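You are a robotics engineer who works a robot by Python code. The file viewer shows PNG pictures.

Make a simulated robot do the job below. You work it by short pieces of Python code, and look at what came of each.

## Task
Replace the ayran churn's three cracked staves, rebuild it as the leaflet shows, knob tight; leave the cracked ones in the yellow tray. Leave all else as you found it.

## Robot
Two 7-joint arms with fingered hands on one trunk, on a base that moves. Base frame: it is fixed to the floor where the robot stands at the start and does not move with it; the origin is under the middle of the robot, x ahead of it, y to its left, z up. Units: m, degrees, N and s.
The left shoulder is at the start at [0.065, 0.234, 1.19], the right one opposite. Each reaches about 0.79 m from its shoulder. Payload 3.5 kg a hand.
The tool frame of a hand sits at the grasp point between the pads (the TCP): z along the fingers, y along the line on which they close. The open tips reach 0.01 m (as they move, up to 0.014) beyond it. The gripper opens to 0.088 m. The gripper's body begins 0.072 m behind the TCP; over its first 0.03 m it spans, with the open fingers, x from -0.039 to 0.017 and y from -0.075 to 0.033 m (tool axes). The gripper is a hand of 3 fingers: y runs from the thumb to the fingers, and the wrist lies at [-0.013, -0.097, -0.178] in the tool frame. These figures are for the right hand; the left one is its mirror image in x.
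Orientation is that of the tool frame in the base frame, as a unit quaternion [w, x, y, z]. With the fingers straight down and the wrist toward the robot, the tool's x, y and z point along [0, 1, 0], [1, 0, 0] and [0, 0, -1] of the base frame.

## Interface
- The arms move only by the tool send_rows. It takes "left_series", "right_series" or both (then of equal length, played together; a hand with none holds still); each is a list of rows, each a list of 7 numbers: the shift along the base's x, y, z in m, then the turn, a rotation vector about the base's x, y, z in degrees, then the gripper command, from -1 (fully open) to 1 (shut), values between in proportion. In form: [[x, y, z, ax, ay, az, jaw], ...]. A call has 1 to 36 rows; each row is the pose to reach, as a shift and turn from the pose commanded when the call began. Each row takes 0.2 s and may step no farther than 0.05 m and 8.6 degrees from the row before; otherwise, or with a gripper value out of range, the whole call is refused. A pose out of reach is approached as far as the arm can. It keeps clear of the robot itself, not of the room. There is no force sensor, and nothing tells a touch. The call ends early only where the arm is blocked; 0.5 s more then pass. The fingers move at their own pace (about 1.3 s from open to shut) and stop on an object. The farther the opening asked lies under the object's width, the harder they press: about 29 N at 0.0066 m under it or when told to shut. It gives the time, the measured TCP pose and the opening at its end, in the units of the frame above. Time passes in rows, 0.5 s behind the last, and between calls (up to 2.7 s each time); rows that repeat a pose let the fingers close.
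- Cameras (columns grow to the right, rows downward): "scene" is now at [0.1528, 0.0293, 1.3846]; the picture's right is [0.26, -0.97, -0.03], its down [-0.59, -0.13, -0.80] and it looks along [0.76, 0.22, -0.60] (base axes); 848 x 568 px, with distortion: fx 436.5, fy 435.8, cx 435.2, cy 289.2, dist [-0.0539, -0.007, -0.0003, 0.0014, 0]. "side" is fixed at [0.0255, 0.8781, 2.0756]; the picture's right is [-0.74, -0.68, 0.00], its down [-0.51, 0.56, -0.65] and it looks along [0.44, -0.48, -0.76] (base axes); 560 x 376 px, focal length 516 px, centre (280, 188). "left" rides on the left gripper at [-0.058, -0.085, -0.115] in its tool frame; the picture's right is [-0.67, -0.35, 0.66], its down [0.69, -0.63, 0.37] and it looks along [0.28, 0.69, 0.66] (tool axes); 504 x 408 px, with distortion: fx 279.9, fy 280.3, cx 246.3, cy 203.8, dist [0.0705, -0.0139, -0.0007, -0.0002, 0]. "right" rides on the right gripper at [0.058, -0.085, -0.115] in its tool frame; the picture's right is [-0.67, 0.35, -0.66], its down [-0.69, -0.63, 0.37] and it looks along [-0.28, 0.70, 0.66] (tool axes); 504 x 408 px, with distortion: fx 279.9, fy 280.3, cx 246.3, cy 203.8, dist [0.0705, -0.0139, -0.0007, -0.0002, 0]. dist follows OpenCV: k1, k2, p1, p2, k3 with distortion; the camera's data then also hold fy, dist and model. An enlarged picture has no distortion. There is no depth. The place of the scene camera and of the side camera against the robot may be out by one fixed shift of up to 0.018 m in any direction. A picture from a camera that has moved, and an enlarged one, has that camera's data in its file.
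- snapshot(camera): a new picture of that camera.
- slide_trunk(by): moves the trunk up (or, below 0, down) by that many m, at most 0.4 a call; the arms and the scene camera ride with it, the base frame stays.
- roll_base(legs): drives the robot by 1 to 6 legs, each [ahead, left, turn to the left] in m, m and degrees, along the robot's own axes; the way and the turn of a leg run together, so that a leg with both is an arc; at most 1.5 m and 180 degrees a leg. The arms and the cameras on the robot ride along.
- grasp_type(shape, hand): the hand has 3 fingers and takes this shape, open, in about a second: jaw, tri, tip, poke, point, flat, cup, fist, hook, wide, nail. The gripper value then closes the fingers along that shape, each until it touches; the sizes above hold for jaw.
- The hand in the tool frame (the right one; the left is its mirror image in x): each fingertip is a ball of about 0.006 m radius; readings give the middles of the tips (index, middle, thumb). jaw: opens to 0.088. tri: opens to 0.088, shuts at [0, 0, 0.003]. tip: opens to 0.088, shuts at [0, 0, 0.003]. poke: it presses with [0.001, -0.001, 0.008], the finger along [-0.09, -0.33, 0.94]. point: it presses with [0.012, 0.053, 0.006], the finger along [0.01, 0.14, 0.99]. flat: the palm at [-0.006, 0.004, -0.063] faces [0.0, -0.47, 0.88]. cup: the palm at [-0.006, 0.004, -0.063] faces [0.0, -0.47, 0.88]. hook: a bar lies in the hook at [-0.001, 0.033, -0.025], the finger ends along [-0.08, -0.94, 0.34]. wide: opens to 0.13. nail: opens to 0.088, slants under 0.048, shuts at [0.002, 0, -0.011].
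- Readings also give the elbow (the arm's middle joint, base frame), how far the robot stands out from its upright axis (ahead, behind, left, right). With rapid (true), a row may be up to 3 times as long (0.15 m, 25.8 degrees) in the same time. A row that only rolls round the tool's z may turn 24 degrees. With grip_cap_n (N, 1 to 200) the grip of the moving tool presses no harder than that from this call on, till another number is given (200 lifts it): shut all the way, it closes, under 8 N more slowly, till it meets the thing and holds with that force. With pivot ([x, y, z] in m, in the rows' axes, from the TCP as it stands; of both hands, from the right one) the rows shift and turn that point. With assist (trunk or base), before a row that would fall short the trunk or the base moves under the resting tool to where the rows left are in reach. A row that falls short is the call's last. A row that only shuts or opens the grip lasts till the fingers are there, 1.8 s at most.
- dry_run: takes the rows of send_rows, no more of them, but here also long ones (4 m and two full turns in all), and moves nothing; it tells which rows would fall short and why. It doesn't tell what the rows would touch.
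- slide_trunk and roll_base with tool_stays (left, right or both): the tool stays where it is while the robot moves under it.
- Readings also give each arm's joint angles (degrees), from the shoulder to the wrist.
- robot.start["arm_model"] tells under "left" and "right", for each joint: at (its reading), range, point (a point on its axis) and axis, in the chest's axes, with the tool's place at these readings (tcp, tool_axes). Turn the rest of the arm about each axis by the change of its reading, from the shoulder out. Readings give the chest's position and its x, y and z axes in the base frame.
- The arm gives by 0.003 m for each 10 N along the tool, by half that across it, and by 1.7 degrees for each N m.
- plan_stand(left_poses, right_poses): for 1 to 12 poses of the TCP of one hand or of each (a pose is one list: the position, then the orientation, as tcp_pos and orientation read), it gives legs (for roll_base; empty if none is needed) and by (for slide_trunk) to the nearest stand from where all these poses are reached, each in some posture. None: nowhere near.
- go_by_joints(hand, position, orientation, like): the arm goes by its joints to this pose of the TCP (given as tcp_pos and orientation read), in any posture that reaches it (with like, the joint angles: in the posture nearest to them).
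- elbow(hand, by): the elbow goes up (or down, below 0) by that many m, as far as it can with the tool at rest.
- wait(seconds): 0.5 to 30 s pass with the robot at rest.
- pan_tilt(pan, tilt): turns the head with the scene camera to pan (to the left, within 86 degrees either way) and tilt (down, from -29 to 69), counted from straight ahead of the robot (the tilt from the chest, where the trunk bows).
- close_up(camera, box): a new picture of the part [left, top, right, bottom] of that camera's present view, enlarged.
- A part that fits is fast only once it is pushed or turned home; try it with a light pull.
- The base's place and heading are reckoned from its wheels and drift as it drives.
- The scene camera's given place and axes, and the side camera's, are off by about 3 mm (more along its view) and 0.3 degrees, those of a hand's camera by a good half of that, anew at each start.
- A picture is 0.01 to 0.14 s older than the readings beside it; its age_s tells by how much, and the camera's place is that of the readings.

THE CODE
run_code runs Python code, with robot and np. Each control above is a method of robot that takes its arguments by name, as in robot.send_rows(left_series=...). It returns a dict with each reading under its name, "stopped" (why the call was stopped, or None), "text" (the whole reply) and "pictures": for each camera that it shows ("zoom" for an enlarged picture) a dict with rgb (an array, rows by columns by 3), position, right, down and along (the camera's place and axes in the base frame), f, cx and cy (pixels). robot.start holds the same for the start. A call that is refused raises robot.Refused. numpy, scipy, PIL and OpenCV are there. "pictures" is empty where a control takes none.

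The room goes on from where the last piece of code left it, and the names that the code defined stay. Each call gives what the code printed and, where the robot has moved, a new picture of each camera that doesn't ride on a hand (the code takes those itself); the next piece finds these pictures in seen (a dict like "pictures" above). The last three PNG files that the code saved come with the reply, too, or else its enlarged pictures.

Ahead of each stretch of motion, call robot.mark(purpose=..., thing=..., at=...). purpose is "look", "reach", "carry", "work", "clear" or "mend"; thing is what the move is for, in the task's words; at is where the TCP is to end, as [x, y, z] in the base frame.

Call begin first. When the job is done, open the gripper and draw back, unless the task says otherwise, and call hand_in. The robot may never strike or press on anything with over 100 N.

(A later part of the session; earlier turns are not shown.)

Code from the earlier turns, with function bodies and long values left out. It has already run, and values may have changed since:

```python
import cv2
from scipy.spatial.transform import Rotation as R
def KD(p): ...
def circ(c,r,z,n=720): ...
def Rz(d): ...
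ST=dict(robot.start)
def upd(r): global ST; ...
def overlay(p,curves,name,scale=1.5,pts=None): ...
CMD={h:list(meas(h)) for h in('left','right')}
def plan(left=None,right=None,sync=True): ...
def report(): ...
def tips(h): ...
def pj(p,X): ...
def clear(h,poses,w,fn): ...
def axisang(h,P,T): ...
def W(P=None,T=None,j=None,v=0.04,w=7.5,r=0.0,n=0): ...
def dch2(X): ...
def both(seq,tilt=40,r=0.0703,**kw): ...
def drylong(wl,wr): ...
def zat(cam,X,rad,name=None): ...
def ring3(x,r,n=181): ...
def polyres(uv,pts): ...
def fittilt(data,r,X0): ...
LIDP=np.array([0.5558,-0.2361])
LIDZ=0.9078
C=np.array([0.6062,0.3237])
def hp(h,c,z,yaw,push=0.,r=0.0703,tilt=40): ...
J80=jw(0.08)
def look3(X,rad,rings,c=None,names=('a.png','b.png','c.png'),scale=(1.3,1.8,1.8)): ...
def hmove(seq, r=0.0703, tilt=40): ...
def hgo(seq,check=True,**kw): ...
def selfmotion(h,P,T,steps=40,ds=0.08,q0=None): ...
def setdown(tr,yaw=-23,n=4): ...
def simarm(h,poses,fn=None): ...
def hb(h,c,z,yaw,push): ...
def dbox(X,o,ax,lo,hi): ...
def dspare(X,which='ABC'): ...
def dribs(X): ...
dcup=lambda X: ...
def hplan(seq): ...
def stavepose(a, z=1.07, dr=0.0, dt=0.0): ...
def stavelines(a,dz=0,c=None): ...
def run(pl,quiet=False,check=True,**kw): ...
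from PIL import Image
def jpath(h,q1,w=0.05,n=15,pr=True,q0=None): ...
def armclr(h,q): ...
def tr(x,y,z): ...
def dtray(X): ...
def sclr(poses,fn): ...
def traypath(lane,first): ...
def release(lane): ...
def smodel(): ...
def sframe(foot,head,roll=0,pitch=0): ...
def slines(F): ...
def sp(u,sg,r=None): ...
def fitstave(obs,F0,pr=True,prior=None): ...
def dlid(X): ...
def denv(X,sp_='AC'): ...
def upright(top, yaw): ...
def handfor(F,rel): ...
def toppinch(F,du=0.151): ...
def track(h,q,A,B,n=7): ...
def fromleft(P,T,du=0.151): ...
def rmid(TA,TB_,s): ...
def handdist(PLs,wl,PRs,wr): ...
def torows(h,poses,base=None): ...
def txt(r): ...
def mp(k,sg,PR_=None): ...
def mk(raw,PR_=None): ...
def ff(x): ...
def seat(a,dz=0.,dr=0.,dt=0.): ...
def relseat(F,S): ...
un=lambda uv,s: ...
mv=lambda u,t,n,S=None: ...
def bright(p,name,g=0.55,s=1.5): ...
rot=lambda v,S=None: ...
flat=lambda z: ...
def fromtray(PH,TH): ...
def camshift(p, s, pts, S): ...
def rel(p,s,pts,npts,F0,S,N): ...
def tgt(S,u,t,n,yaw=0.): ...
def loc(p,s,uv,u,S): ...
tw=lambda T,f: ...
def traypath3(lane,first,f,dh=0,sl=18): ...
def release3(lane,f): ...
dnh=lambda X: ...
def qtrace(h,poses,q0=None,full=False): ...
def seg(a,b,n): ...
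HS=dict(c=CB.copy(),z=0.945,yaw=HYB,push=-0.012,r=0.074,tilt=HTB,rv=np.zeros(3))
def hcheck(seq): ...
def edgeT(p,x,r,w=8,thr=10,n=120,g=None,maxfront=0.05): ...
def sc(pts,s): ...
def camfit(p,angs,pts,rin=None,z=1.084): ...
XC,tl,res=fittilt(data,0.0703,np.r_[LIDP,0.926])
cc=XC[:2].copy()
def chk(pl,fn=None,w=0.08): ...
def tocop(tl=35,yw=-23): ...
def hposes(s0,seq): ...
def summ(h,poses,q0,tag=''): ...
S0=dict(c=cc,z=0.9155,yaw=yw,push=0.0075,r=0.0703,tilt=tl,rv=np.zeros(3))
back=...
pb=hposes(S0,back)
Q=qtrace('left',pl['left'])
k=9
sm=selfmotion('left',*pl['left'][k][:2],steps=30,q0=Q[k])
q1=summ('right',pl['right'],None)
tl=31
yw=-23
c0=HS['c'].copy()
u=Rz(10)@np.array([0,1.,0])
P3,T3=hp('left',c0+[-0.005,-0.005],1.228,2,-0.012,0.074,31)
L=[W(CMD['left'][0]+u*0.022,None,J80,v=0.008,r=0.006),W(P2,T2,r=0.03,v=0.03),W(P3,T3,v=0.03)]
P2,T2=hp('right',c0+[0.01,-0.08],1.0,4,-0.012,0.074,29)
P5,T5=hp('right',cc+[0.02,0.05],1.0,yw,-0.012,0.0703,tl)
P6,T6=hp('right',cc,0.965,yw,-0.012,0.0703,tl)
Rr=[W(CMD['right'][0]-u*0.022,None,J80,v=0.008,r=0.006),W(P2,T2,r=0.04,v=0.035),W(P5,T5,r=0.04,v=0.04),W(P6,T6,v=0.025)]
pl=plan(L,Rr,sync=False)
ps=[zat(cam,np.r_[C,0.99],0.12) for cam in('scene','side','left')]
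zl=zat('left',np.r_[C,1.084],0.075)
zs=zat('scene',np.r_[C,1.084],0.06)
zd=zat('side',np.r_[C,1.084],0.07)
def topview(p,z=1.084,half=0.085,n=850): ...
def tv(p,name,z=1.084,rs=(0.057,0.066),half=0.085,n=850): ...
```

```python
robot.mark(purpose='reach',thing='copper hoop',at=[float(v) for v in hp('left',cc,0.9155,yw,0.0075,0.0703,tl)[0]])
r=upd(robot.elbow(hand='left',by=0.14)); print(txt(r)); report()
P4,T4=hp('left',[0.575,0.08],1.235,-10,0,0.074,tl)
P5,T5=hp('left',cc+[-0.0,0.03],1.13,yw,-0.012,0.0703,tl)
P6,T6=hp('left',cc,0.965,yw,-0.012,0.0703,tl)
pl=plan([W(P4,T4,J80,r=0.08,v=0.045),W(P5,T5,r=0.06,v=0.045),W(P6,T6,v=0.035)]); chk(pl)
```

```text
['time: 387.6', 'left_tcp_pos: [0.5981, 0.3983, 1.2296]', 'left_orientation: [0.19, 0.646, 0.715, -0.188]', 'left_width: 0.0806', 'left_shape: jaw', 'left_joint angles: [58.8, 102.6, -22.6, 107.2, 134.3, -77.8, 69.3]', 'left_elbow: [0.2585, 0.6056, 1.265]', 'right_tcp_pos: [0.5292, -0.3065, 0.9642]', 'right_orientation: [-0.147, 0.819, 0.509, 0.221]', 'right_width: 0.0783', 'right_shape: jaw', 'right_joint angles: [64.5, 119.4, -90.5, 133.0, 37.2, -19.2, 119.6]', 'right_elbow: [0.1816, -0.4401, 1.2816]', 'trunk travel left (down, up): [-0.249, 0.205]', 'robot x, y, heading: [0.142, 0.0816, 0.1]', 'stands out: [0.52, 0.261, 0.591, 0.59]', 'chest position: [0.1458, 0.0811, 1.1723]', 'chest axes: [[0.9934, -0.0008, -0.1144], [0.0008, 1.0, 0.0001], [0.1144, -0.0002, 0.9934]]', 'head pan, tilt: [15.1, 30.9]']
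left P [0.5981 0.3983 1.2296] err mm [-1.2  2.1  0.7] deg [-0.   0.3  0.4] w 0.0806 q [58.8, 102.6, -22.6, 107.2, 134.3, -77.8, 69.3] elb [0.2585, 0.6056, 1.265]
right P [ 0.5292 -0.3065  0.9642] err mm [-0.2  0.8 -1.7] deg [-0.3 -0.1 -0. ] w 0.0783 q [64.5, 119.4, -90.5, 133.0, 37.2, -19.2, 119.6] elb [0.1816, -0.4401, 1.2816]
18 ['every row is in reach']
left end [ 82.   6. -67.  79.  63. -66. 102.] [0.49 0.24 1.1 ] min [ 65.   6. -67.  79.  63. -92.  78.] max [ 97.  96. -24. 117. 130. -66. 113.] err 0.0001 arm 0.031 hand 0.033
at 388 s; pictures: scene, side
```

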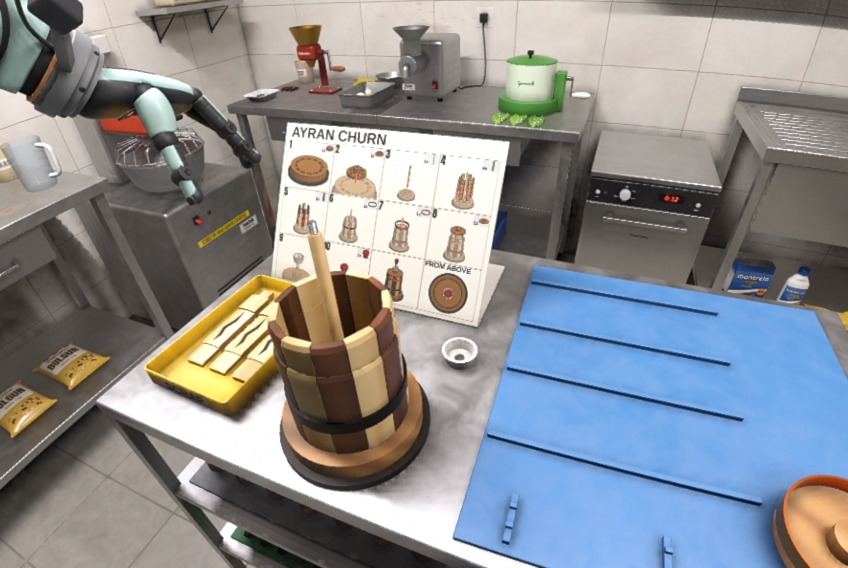

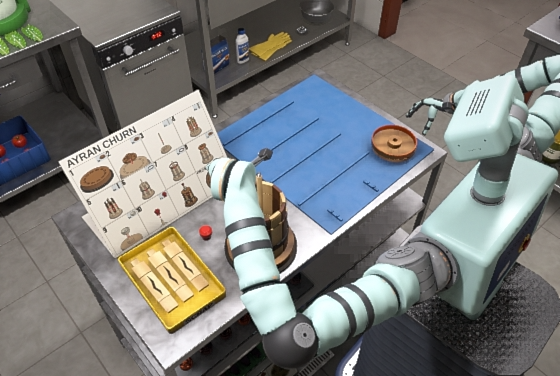

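```python
run(pl)
ps=[zat(cam,np.r_[cc,0.92],0.09) for cam in('right','left')]
for p,n,s in zip(ps,('b.png','c.png'),(2,2)): overlay(p,[circ(cc,0.0703,0.9255,200)],n,s,np.r_[tips('left'),tips('right')])
print(armclr('left',ST['left_joint angles']))
```

```text
left P [ 0.5895 -0.1655  0.9669] err mm [0.4 1.  1. ] deg [0.4 0.3 0.2] w 0.0806 q [83.2, 7.1, -67.7, 80.3, 64.2, -66.3, 103.3] elb [0.4902, 0.2486, 1.1073]
right P [ 0.5294 -0.3079  0.9649] err mm [ 0.  -0.6 -1. ] deg [-0.   0.1 -0.2] w 0.0783 q [64.6, 119.6, -90.3, 133.4, 37.4, -19.5, 119.7] elb [0.1802, -0.4385, 1.284]
0.034
at 392 s; pictures: scene, side, b.png, c.png
```

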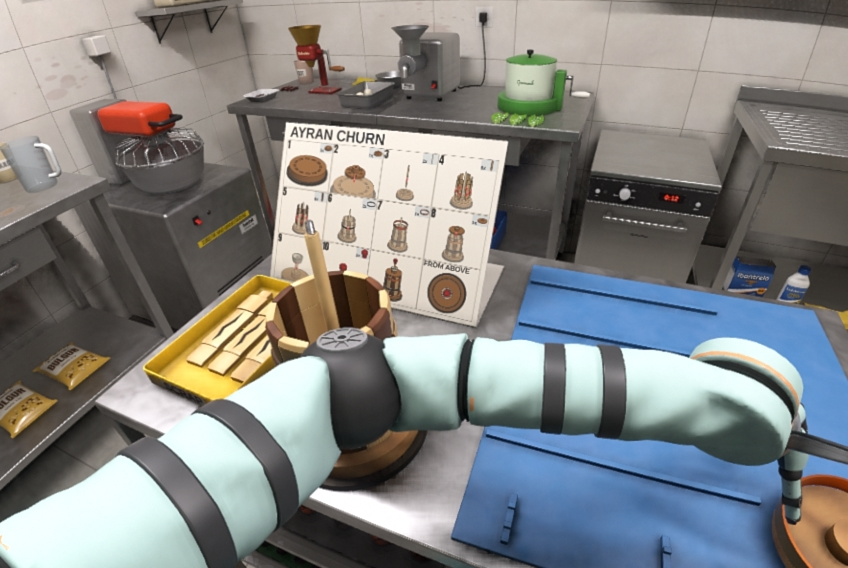

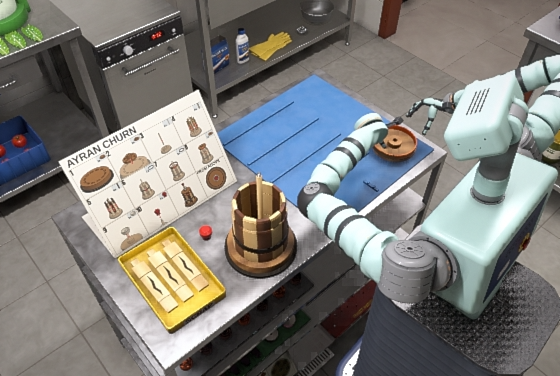

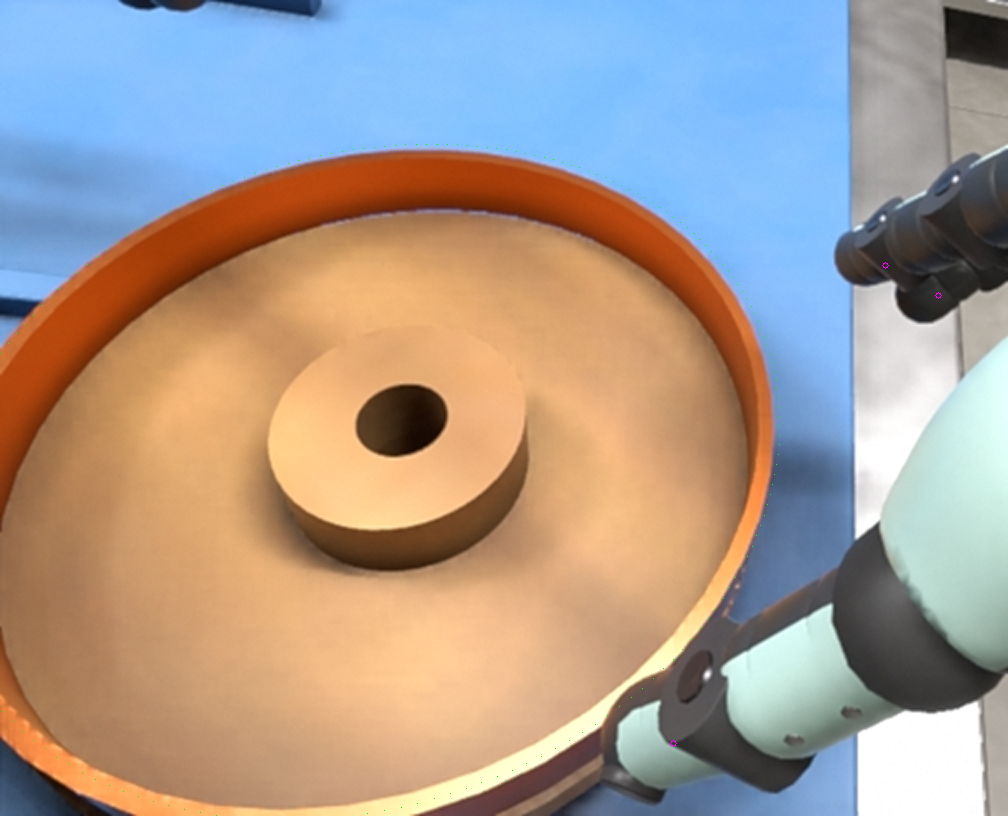

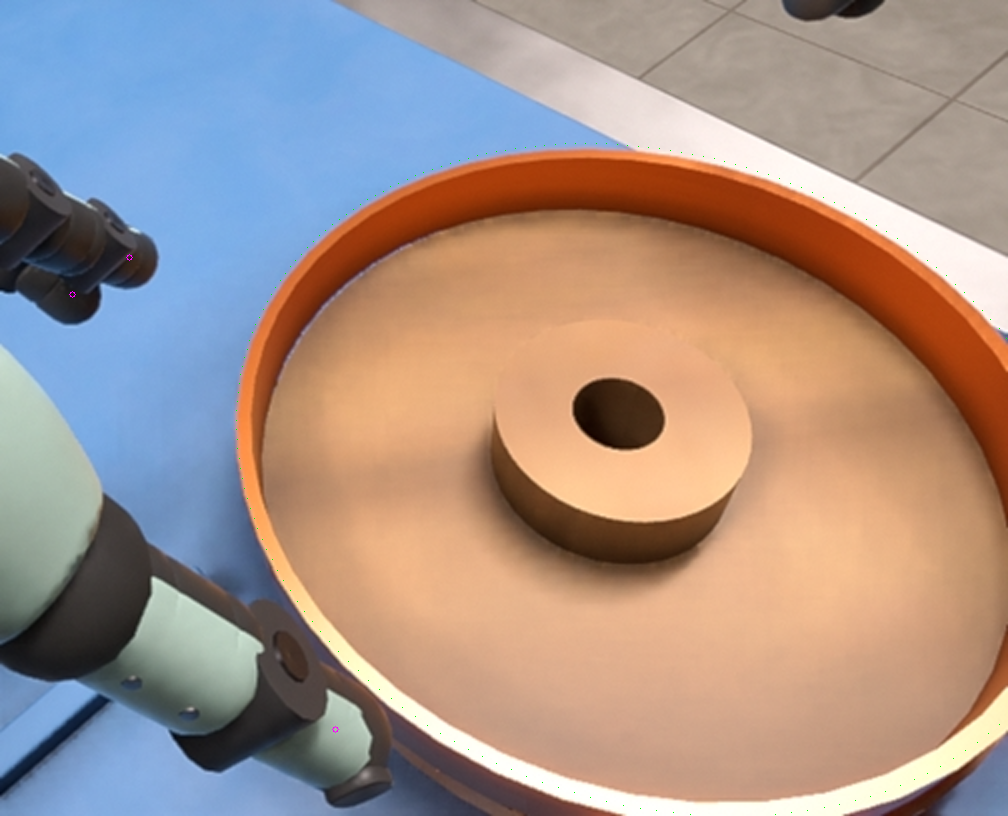

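```python
cc=np.array([0.558,-0.2364])
HS.update(c=np.array(XC[:2]),z=0.965,yaw=yw,push=-0.012,r=0.0703,tilt=tl,rv=np.zeros(3))
seq=[dict(c=cc,z=0.9165,push=-0.008,v=0.014),dict(push=0.0075,n=4)]
hcheck(seq); hgo(seq)
ps=[zat(cam,np.r_[cc,0.92],0.10) for cam in('right','left')]
for p,n,s in zip(ps,('b.png','c.png'),(2,2)): overlay(p,[circ(cc,0.0703,0.9255,200)],n,s,np.r_[tips('left'),tips('right')])
print(tips('left'),tips('right'))
```

```text
8 ['every row is in reach']
left end [ 79.   2. -71.  75.  57. -60. 102.] [0.48 0.23 1.08] j6 -64.0 -60.0 j7 102.0 j4 80.0 j2 2.0 err 0.0002 arm 0.033 hand -0.009
right end [  68.  110. -100.  132.   14.  -26.  143.] [ 0.22 -0.45  1.25] j6 -26.0 -20.0 j7 143.0 j4 133.0 j2 110.0 err 0.0001 arm 0.131 hand -0.01
left P [ 0.5816 -0.1824  0.9184] err mm [1.3 1.6 1. ] deg [0.6 0.2 0.3] w 0.0807 q [79.1, 2.1, -70.4, 74.5, 57.5, -61.8, 102.1] elb [0.4769, 0.2277, 1.0778]
right P [ 0.5342 -0.2923  0.9167] err mm [-1.6 -3.4 -0.7] deg [-0.1  0.1 -0.2] w 0.0806 q [67.3, 110.9, -100.2, 131.6, 12.9, -25.2, 143.8] elb [0.2183, -0.4471, 1.2566]
squeeze mm 5.8 0.0807 0.0806
[[ 0.6246 -0.2031  0.9174]
 [ 0.6269 -0.1916  0.9097]
 [ 0.5362 -0.1642  0.9172]] [[ 0.5789 -0.3082  0.9156]
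 [ 0.5725 -0.3182  0.9088]
 [ 0.4903 -0.2717  0.9148]]
at 394 s; pictures: scene, side, b.png, c.png
```

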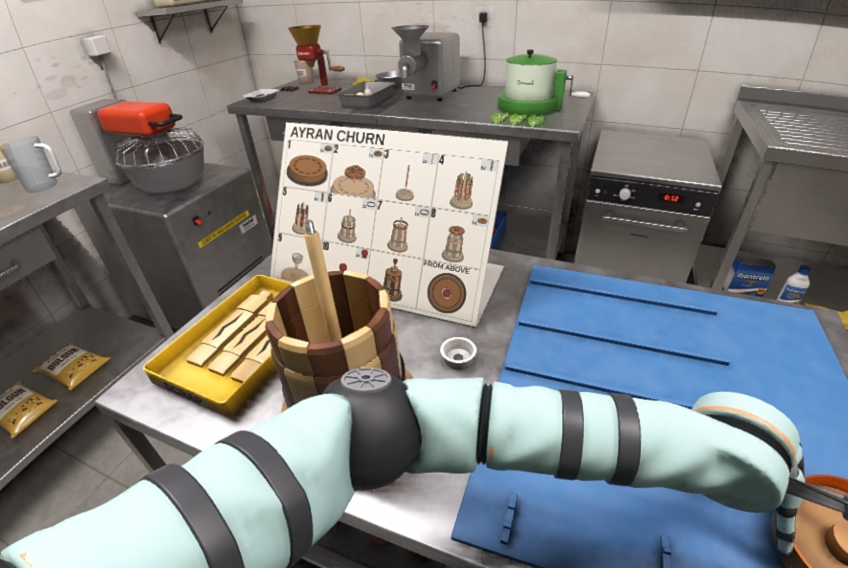

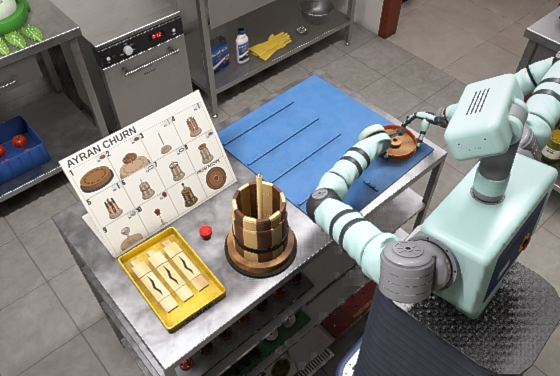

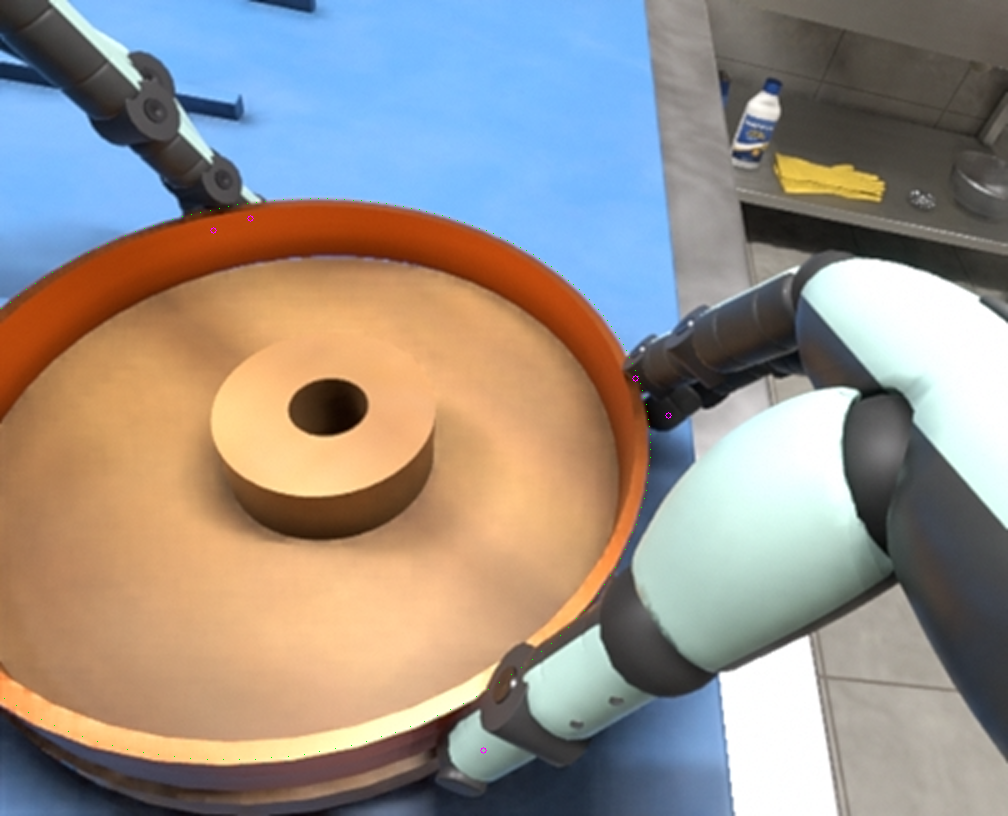

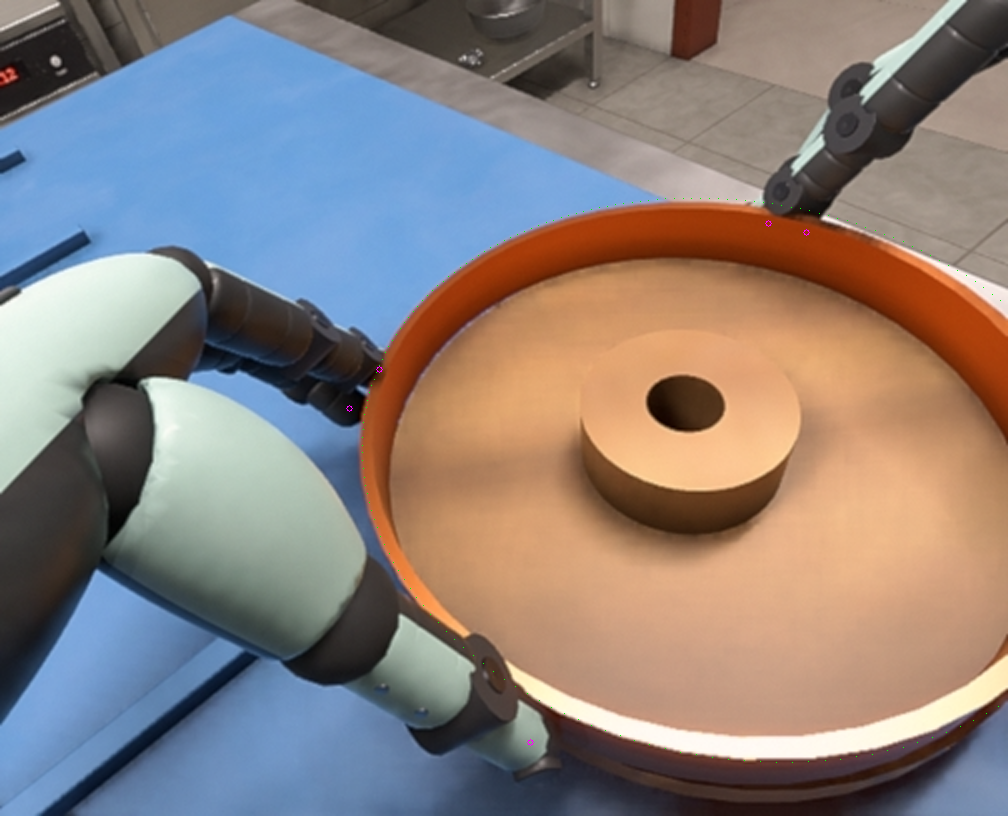

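```python
cT=C+[-0.0006,-0.0003]
cands=[
 [dict(z=0.945,v=0.009,k=0.008),dict(c=[0.585,-0.17],z=1.10,yaw=-18,v=0.025,k=0.06),dict(c=[0.60,0.03],z=1.225,yaw=-6,v=0.03,k=0.07),dict(c=cT,z=1.225,yaw=10,v=0.03,k=0.012),dict(z=1.11,v=0.02)],
 [dict(z=0.945,v=0.009,k=0.008),dict(c=[0.58,-0.19],z=1.12,yaw=-20,v=0.025,k=0.06),dict(c=[0.59,-0.02],z=1.235,yaw=-8,v=0.03,k=0.07),dict(c=cT,z=1.225,yaw=10,v=0.03,k=0.012),dict(z=1.11,v=0.02)],
 [dict(z=0.945,v=0.009,k=0.008),dict(c=[0.59,-0.17],z=1.12,yaw=-14,v=0.025,k=0.06),dict(c=[0.60,-0.0],z=1.235,yaw=0,v=0.03,k=0.07),dict(c=cT,z=1.225,yaw=10,v=0.03,k=0.012),dict(z=1.11,v=0.02)]]
for seq in cands:
    pl=hcheck(seq); Q=qtrace('right',pl['right']); print(np.abs(np.diff(Q,axis=0)).max(0).round(),Q.min(0).round(),Q.max(0).round())
```

```text
34 ['every row is in reach']
left end [ 42. 109. -29. 124. 108. -47.  78.] [0.23 0.6  1.27] j6 -95.0 -47.0 j7 119.0 j4 124.0 j2 3.0 err 0.0001 arm 0.03 hand -0.009
right end [108.  23. -74.  89.  85. -71. 122.] [ 0.5  -0.13  1.25] j6 -83.0 -25.0 j7 140.0 j4 137.0 j2 23.0 err 0.0001 arm 0.138 hand -0.009
[ 3.  5.  4.  6. 12.  5.  8.] [ 68.  23. -99.  81.  18. -83. 100.] [118. 117. -63. 137. 109. -25. 140.]
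35 ['every row is in reach']
left end [ 40. 109. -27. 123. 108. -47.  78.] [0.23 0.6  1.27] j6 -97.0 -47.0 j7 121.0 j4 123.0 j2 3.0 err 0.0001 arm 0.037 hand -0.009
right end [105.  22. -71.  89.  84. -74. 122.] [ 0.5  -0.13  1.24] j6 -87.0 -25.0 j7 140.0 j4 137.0 j2 22.0 err 0.0001 arm 0.138 hand -0.009
[ 3.  5.  4.  6. 12.  6.  9.] [ 68.  22. -99.  81.  18. -87.  96.] [116. 120. -57. 137. 114. -25. 140.]
35 ['every row is in reach']
left end [ 34. 109. -21. 123. 108. -48.  78.] [0.23 0.6  1.27] j6 -102.0 -48.0 j7 131.0 j4 123.0 j2 3.0 err 0.0001 arm 0.032 hand -0.009
right end [109.  24. -76.  89.  85. -69. 123.] [ 0.5  -0.13  1.26] j6 -79.0 -25.0 j7 140.0 j4 136.0 j2 24.0 err 0.0001 arm 0.138 hand -0.009
[ 3.  5.  4.  6. 13.  5. 10.] [ 68.  24. -99.  81.  18. -79.  89.] [119. 117. -62. 136. 115. -25. 140.]
at 394 s; pictures: scene, side
```

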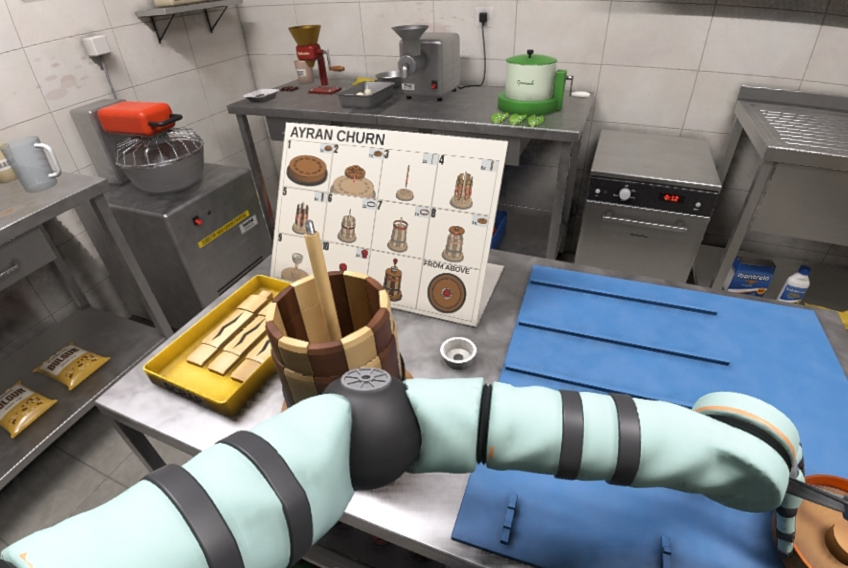

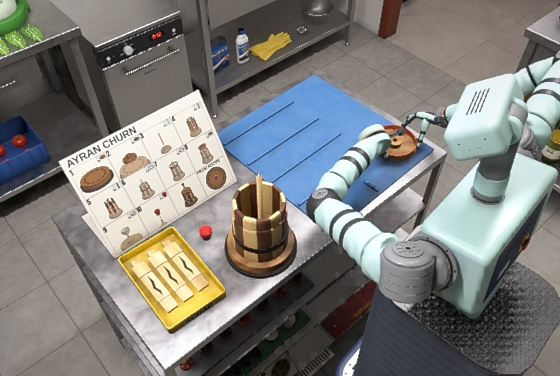

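```python
robot.mark(purpose='carry',thing='copper hoop',at=[float(v) for v in hp('right',C,1.056,10,0.0075,0.0703,tl)[0]])
hgo([dict(z=0.94,v=0.008,k=0.005),dict(c=cc+[0.003,0.007],z=0.968,v=0.014)])
ps=[zat(cam,np.r_[HS['c'],0.95],0.11) for cam in('right','left')]
for p,n,s in zip(ps,('b.png','c.png'),(2,2)): overlay(p,[circ(HS['c'],0.0703,HS['z']+0.009,200),circ(LIDP,0.0695,LIDZ,200)],n,s,np.r_[tips('left'),tips('right')])
ps_lid=ps
```

```text
left P [ 0.5845 -0.1736  0.968 ] err mm [ 1.2  3.4 -0.9] deg [0.4 0.1 0.5] w 0.0799 q [82.8, 5.2, -66.5, 79.6, 63.1, -68.0, 103.9] elb [0.4841, 0.2396, 1.1014]
right P [ 0.5388 -0.2839  0.9673] err mm [-0.  -2.  -1.6] deg [-0.3  0.  -0. ] w 0.0766 q [69.4, 116.8, -92.0, 135.6, 39.7, -26.3, 122.3] elb [0.1933, -0.4442, 1.2752]
squeeze mm 5.5 0.0799 0.0766
at 396 s; pictures: scene, side, b.png, c.png
```

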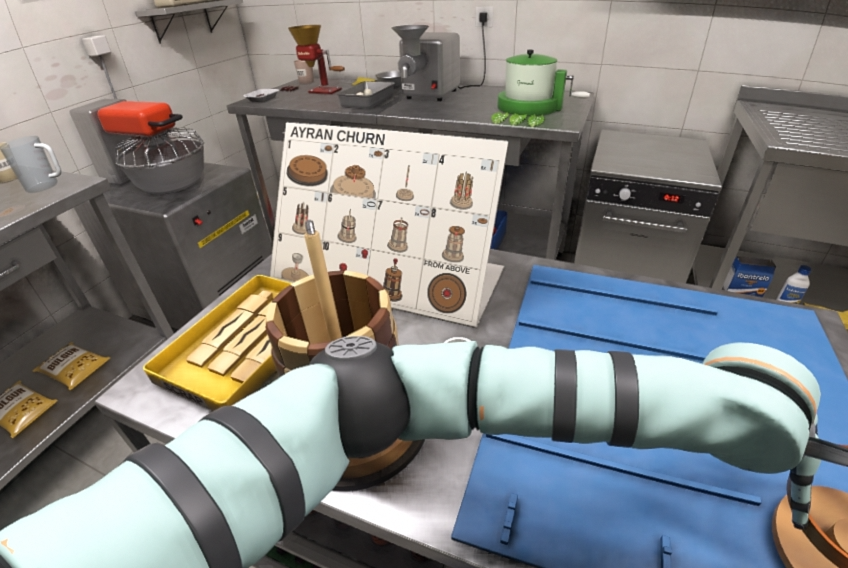

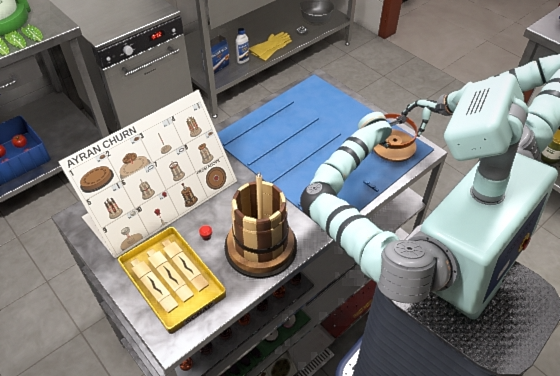

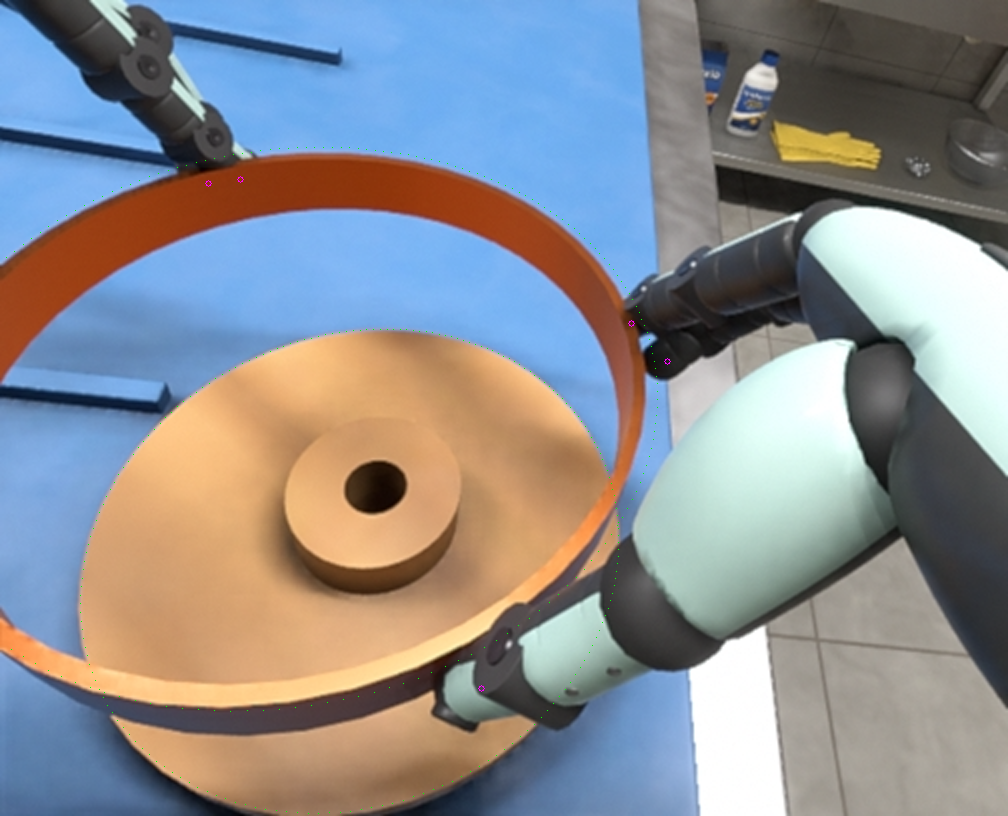

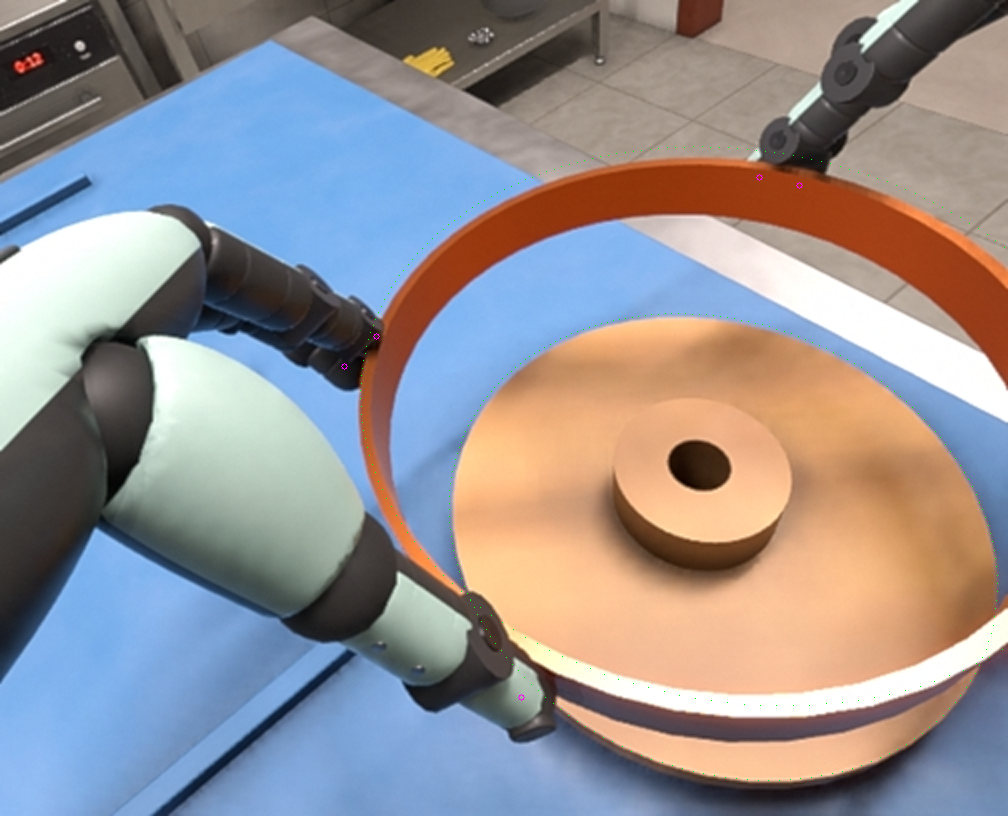

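```python
seq=[dict(c=[0.58,-0.19],z=1.12,yaw=-20,v=0.025,k=0.06),dict(c=[0.59,-0.02],z=1.235,yaw=-8,v=0.03,k=0.07),dict(c=cT,z=1.225,yaw=10,v=0.03,k=0.012),dict(z=1.106,v=0.02)]
hgo(seq)
ps=[zat(cam,np.r_[C,1.095],0.10) for cam in('scene','right','left')]
for p,n,s in zip(ps,('a.png','b.png','c.png'),(1.3,2,2)): bright(p,n,0.8,s)
print(tips('left'),tips('right'))
```

```text
left P [0.5965 0.3847 1.1084] err mm [0.7 5.2 1.5] deg [0.2 0.4 0.2] w 0.078 q [43.2, 108.9, -29.6, 124.4, 106.6, -48.6, 79.7] elb [0.2304, 0.6024, 1.2724]
right P [0.6154 0.266  1.1067] err mm [-0.2 -1.3 -0.2] deg [-0.3  0.1 -0.2] w 0.0748 q [107.0, 24.4, -74.4, 91.8, 83.9, -71.3, 123.8] elb [0.4996, -0.1338, 1.2564]
squeeze mm 6.3 0.078 0.0748
[[0.6452 0.3922 1.1073]
 [0.6389 0.4015 1.1002]
 [0.548  0.3772 1.106 ]] [[0.6604 0.2769 1.1051]
 [0.6617 0.2652 1.0987]
 [0.571  0.261  1.1071]]
at 403 s; pictures: scene, side, a.png, b.png, c.png
```

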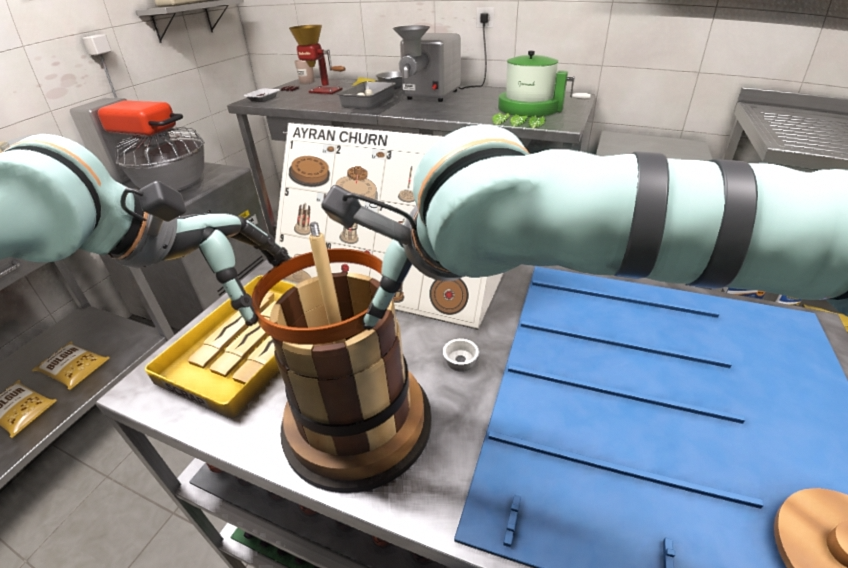

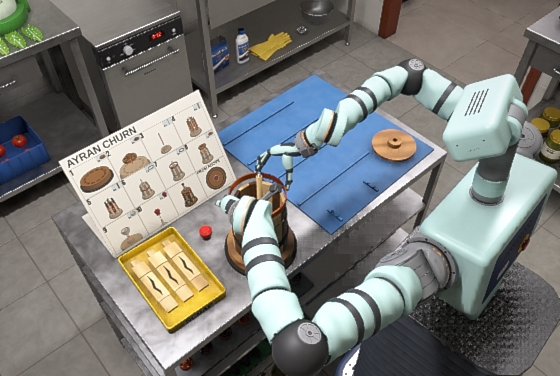

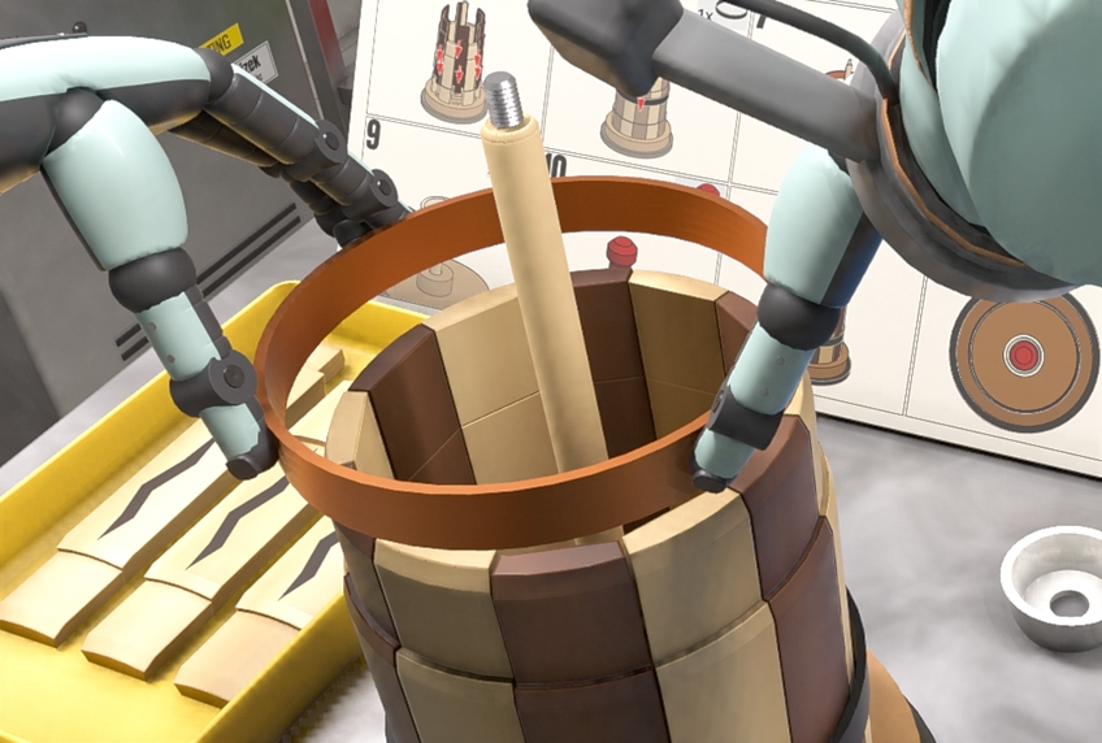

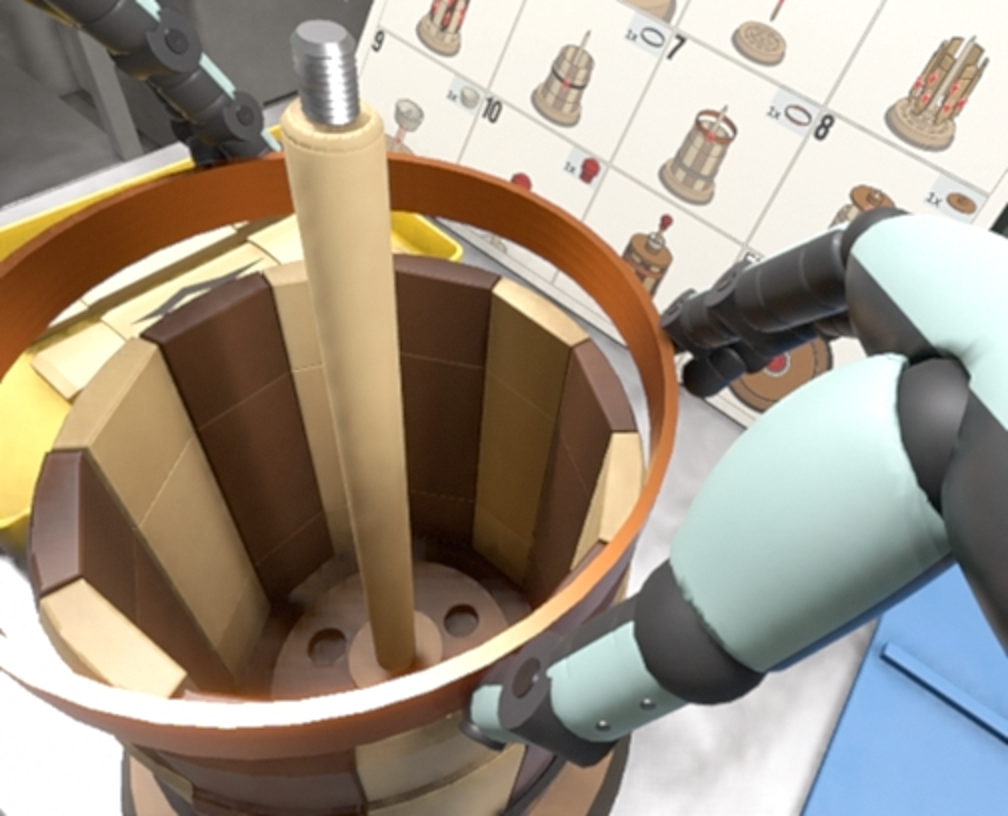

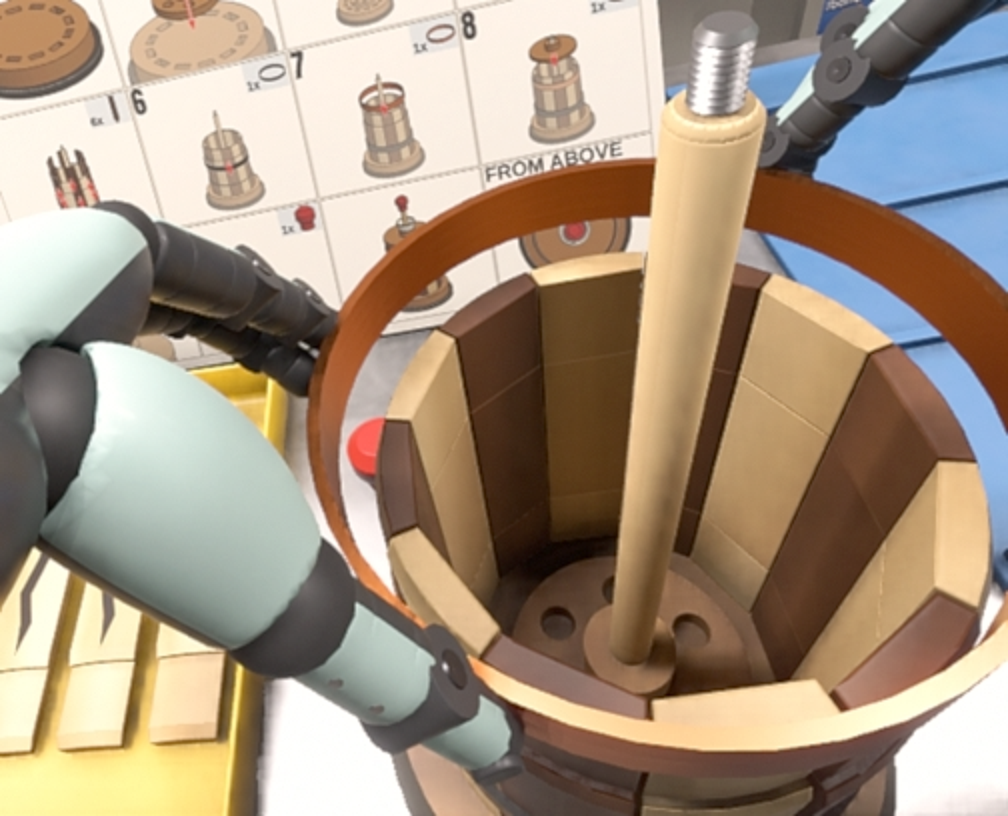

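```python
cor=[([68,98,128,8,338,218],sc([(436,331),(367,392),(353,462),(628,281),(715,301),(621,538)],1.3)),
     ([98,68,8,338,308,278,128,158,188],sc([(160,344),(272,284),(492,291),(571,347),(611,432),(598,541),(81,449),(80,576),(186,676)],2)),
     ([158,188,128,98,68,38,8,308,278,248,218],sc([(650,700),(815,680),(497,630),(417,524),(410,421),(455,337),(538,286),(761,289),(868,353),(938,461),(936,591)],2))]
pc=[]
for p,(a,pt) in zip(ps,cor):
    q,x,e=camfit(p,a,pt,0.057); pc.append(q); print(np.round(np.degrees(x[:3]),2),np.round(x[3:7]*1000,1),round(x[7],2),round(e,1))
data=[(pc[0],sc([(255,365),(275,312),(330,260),(420,210),(560,177),(650,178),(720,195),(760,216),(275,430),(330,468),(400,490),(480,493),(560,482),(640,457)],1.3)),
      (pc[1],sc([(30,240),(110,196),(200,166),(400,152),(480,171),(560,210),(630,270),(678,380),(672,460),(630,552),(100,705),(200,725),(300,722),(400,700),(480,668)],2)),
      (pc[2],sc([(310,400),(335,320),(400,243),(480,193),(580,164),(850,190),(930,232),(1000,292),(560,722),(650,746),(750,750),(850,735),(930,700)],2))]
X,tl_,res=fittilt(data,0.0703,np.r_[C,1.114]); print(X,np.round((X[:2]-C)*1000,1),tl_,res)
x=np.r_[X,np.radians(tl_)]; nb=R.from_rotvec([x[3],x[4],0]).apply([0,0,1.]); print('bottom centre',np.round((X-0.018*nb-np.r_[C,1.084])*1000,1))
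for p,n,s in zip(pc,('a.png','b.png','c.png'),(1.3,2,2)): overlay(p,[ring3(x,0.0703,400),circ(C,0.057,1.084,200)],n,s)
```

```text
[-0.04  0.05 -0.05] [ 1.3  0.8 -1.2 57. ] 0.21 1.7
[ 0.01 -0.08 -0.12] [ 0.7 -0.3 -1.3 57. ] 0.2 1.6
[-0.27  0.01 -0.06] [-0.8  0.2 -0.2 57. ] 0.29 3.3
[0.6062 0.3282 1.1132] [-0.   4.5] [-1.0958  1.0524] [ 0.1 -0.4  0.2 -0.2 -0.4 -0.5 -0.5 -0.5  0.4  0.8  0.1  0.3  0.4  0.6  0.3  0.2  0.1 -0.5 -0.2  0.5  0.6  0.6  0.4 -0.7  0.4 -0.4 -0.4 -0.2 -0.1  1.   0.7  0.5 -0.  -0.  -0.1  0.5  1.6 -0.6 -0.9
 -0.4  0.   1.4]
bottom centre [-0.3  4.1 11.2]
at 403 s; pictures: a.png, b.png, c.png
```

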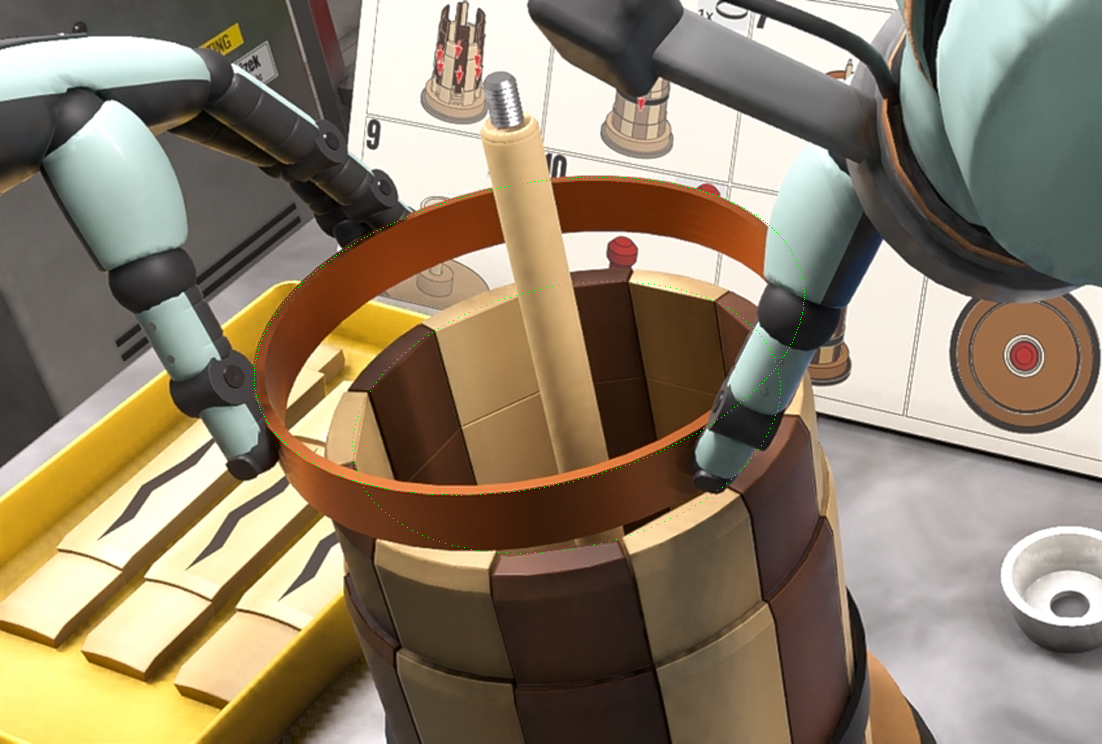

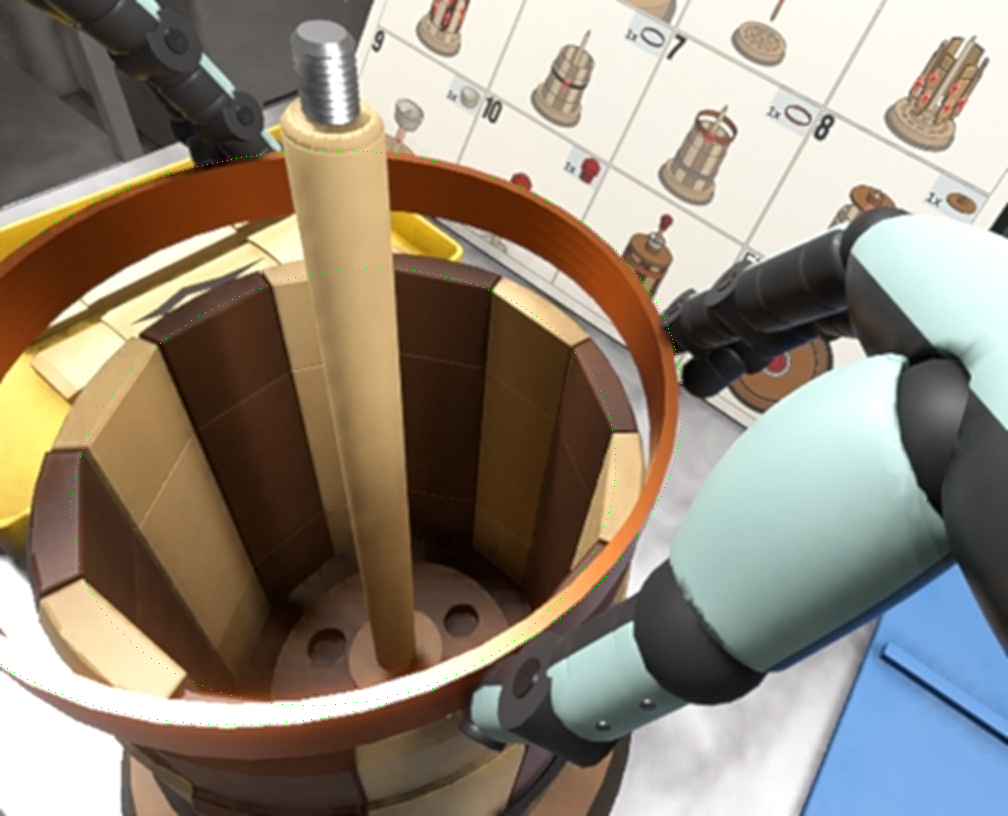

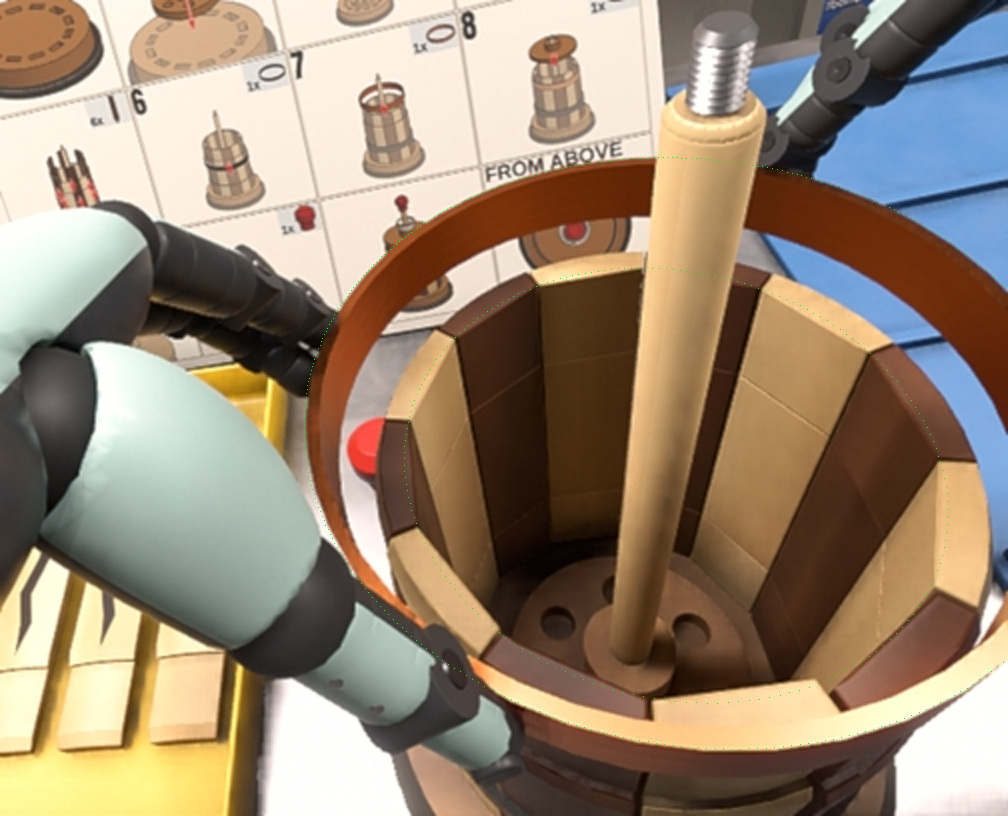

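```python
hgo([dict(c=HS['c']+[-0.0003,-0.0049],z=1.099,rv=np.radians([1.2,-1.0,0]),v=0.003),dict(z=1.080,v=0.0035)])
ps=[zat(cam,np.r_[C,1.08],0.10) for cam in('scene','right','left')]
for p,n,s in zip(ps,('a.png','b.png','c.png'),(1.3,2,2)): overlay(p,[circ(C,0.0703,HS['z']+0.0072,300)],n,s)
print(tips('left'),tips('right'))
```

```text
left P [0.5964 0.3784 1.0808] err mm [ 0.9  3.8 -1.1] deg [0.1 0.2 0.2] w 0.078 q [40.6, 107.4, -31.1, 127.2, 96.2, -45.4, 84.8] elb [0.2332, 0.6063, 1.2647]
right P [0.6167 0.2628 1.0796] err mm [ 1.4  0.4 -0.3] deg [-0.4  0.2 -0.1] w 0.0752 q [103.2, 24.8, -75.8, 94.4, 77.2, -69.2, 125.9] elb [0.5047, -0.1414, 1.2331]
squeeze mm 3.5 0.078 0.0752
[[0.6451 0.386  1.0809]
 [0.6389 0.3954 1.0738]
 [0.5491 0.3713 1.0775]] [[0.6617 0.2738 1.079 ]
 [0.6631 0.2622 1.0724]
 [0.5706 0.2586 1.0787]]
at 405 s; pictures: scene, side, a.png, b.png, c.png
```

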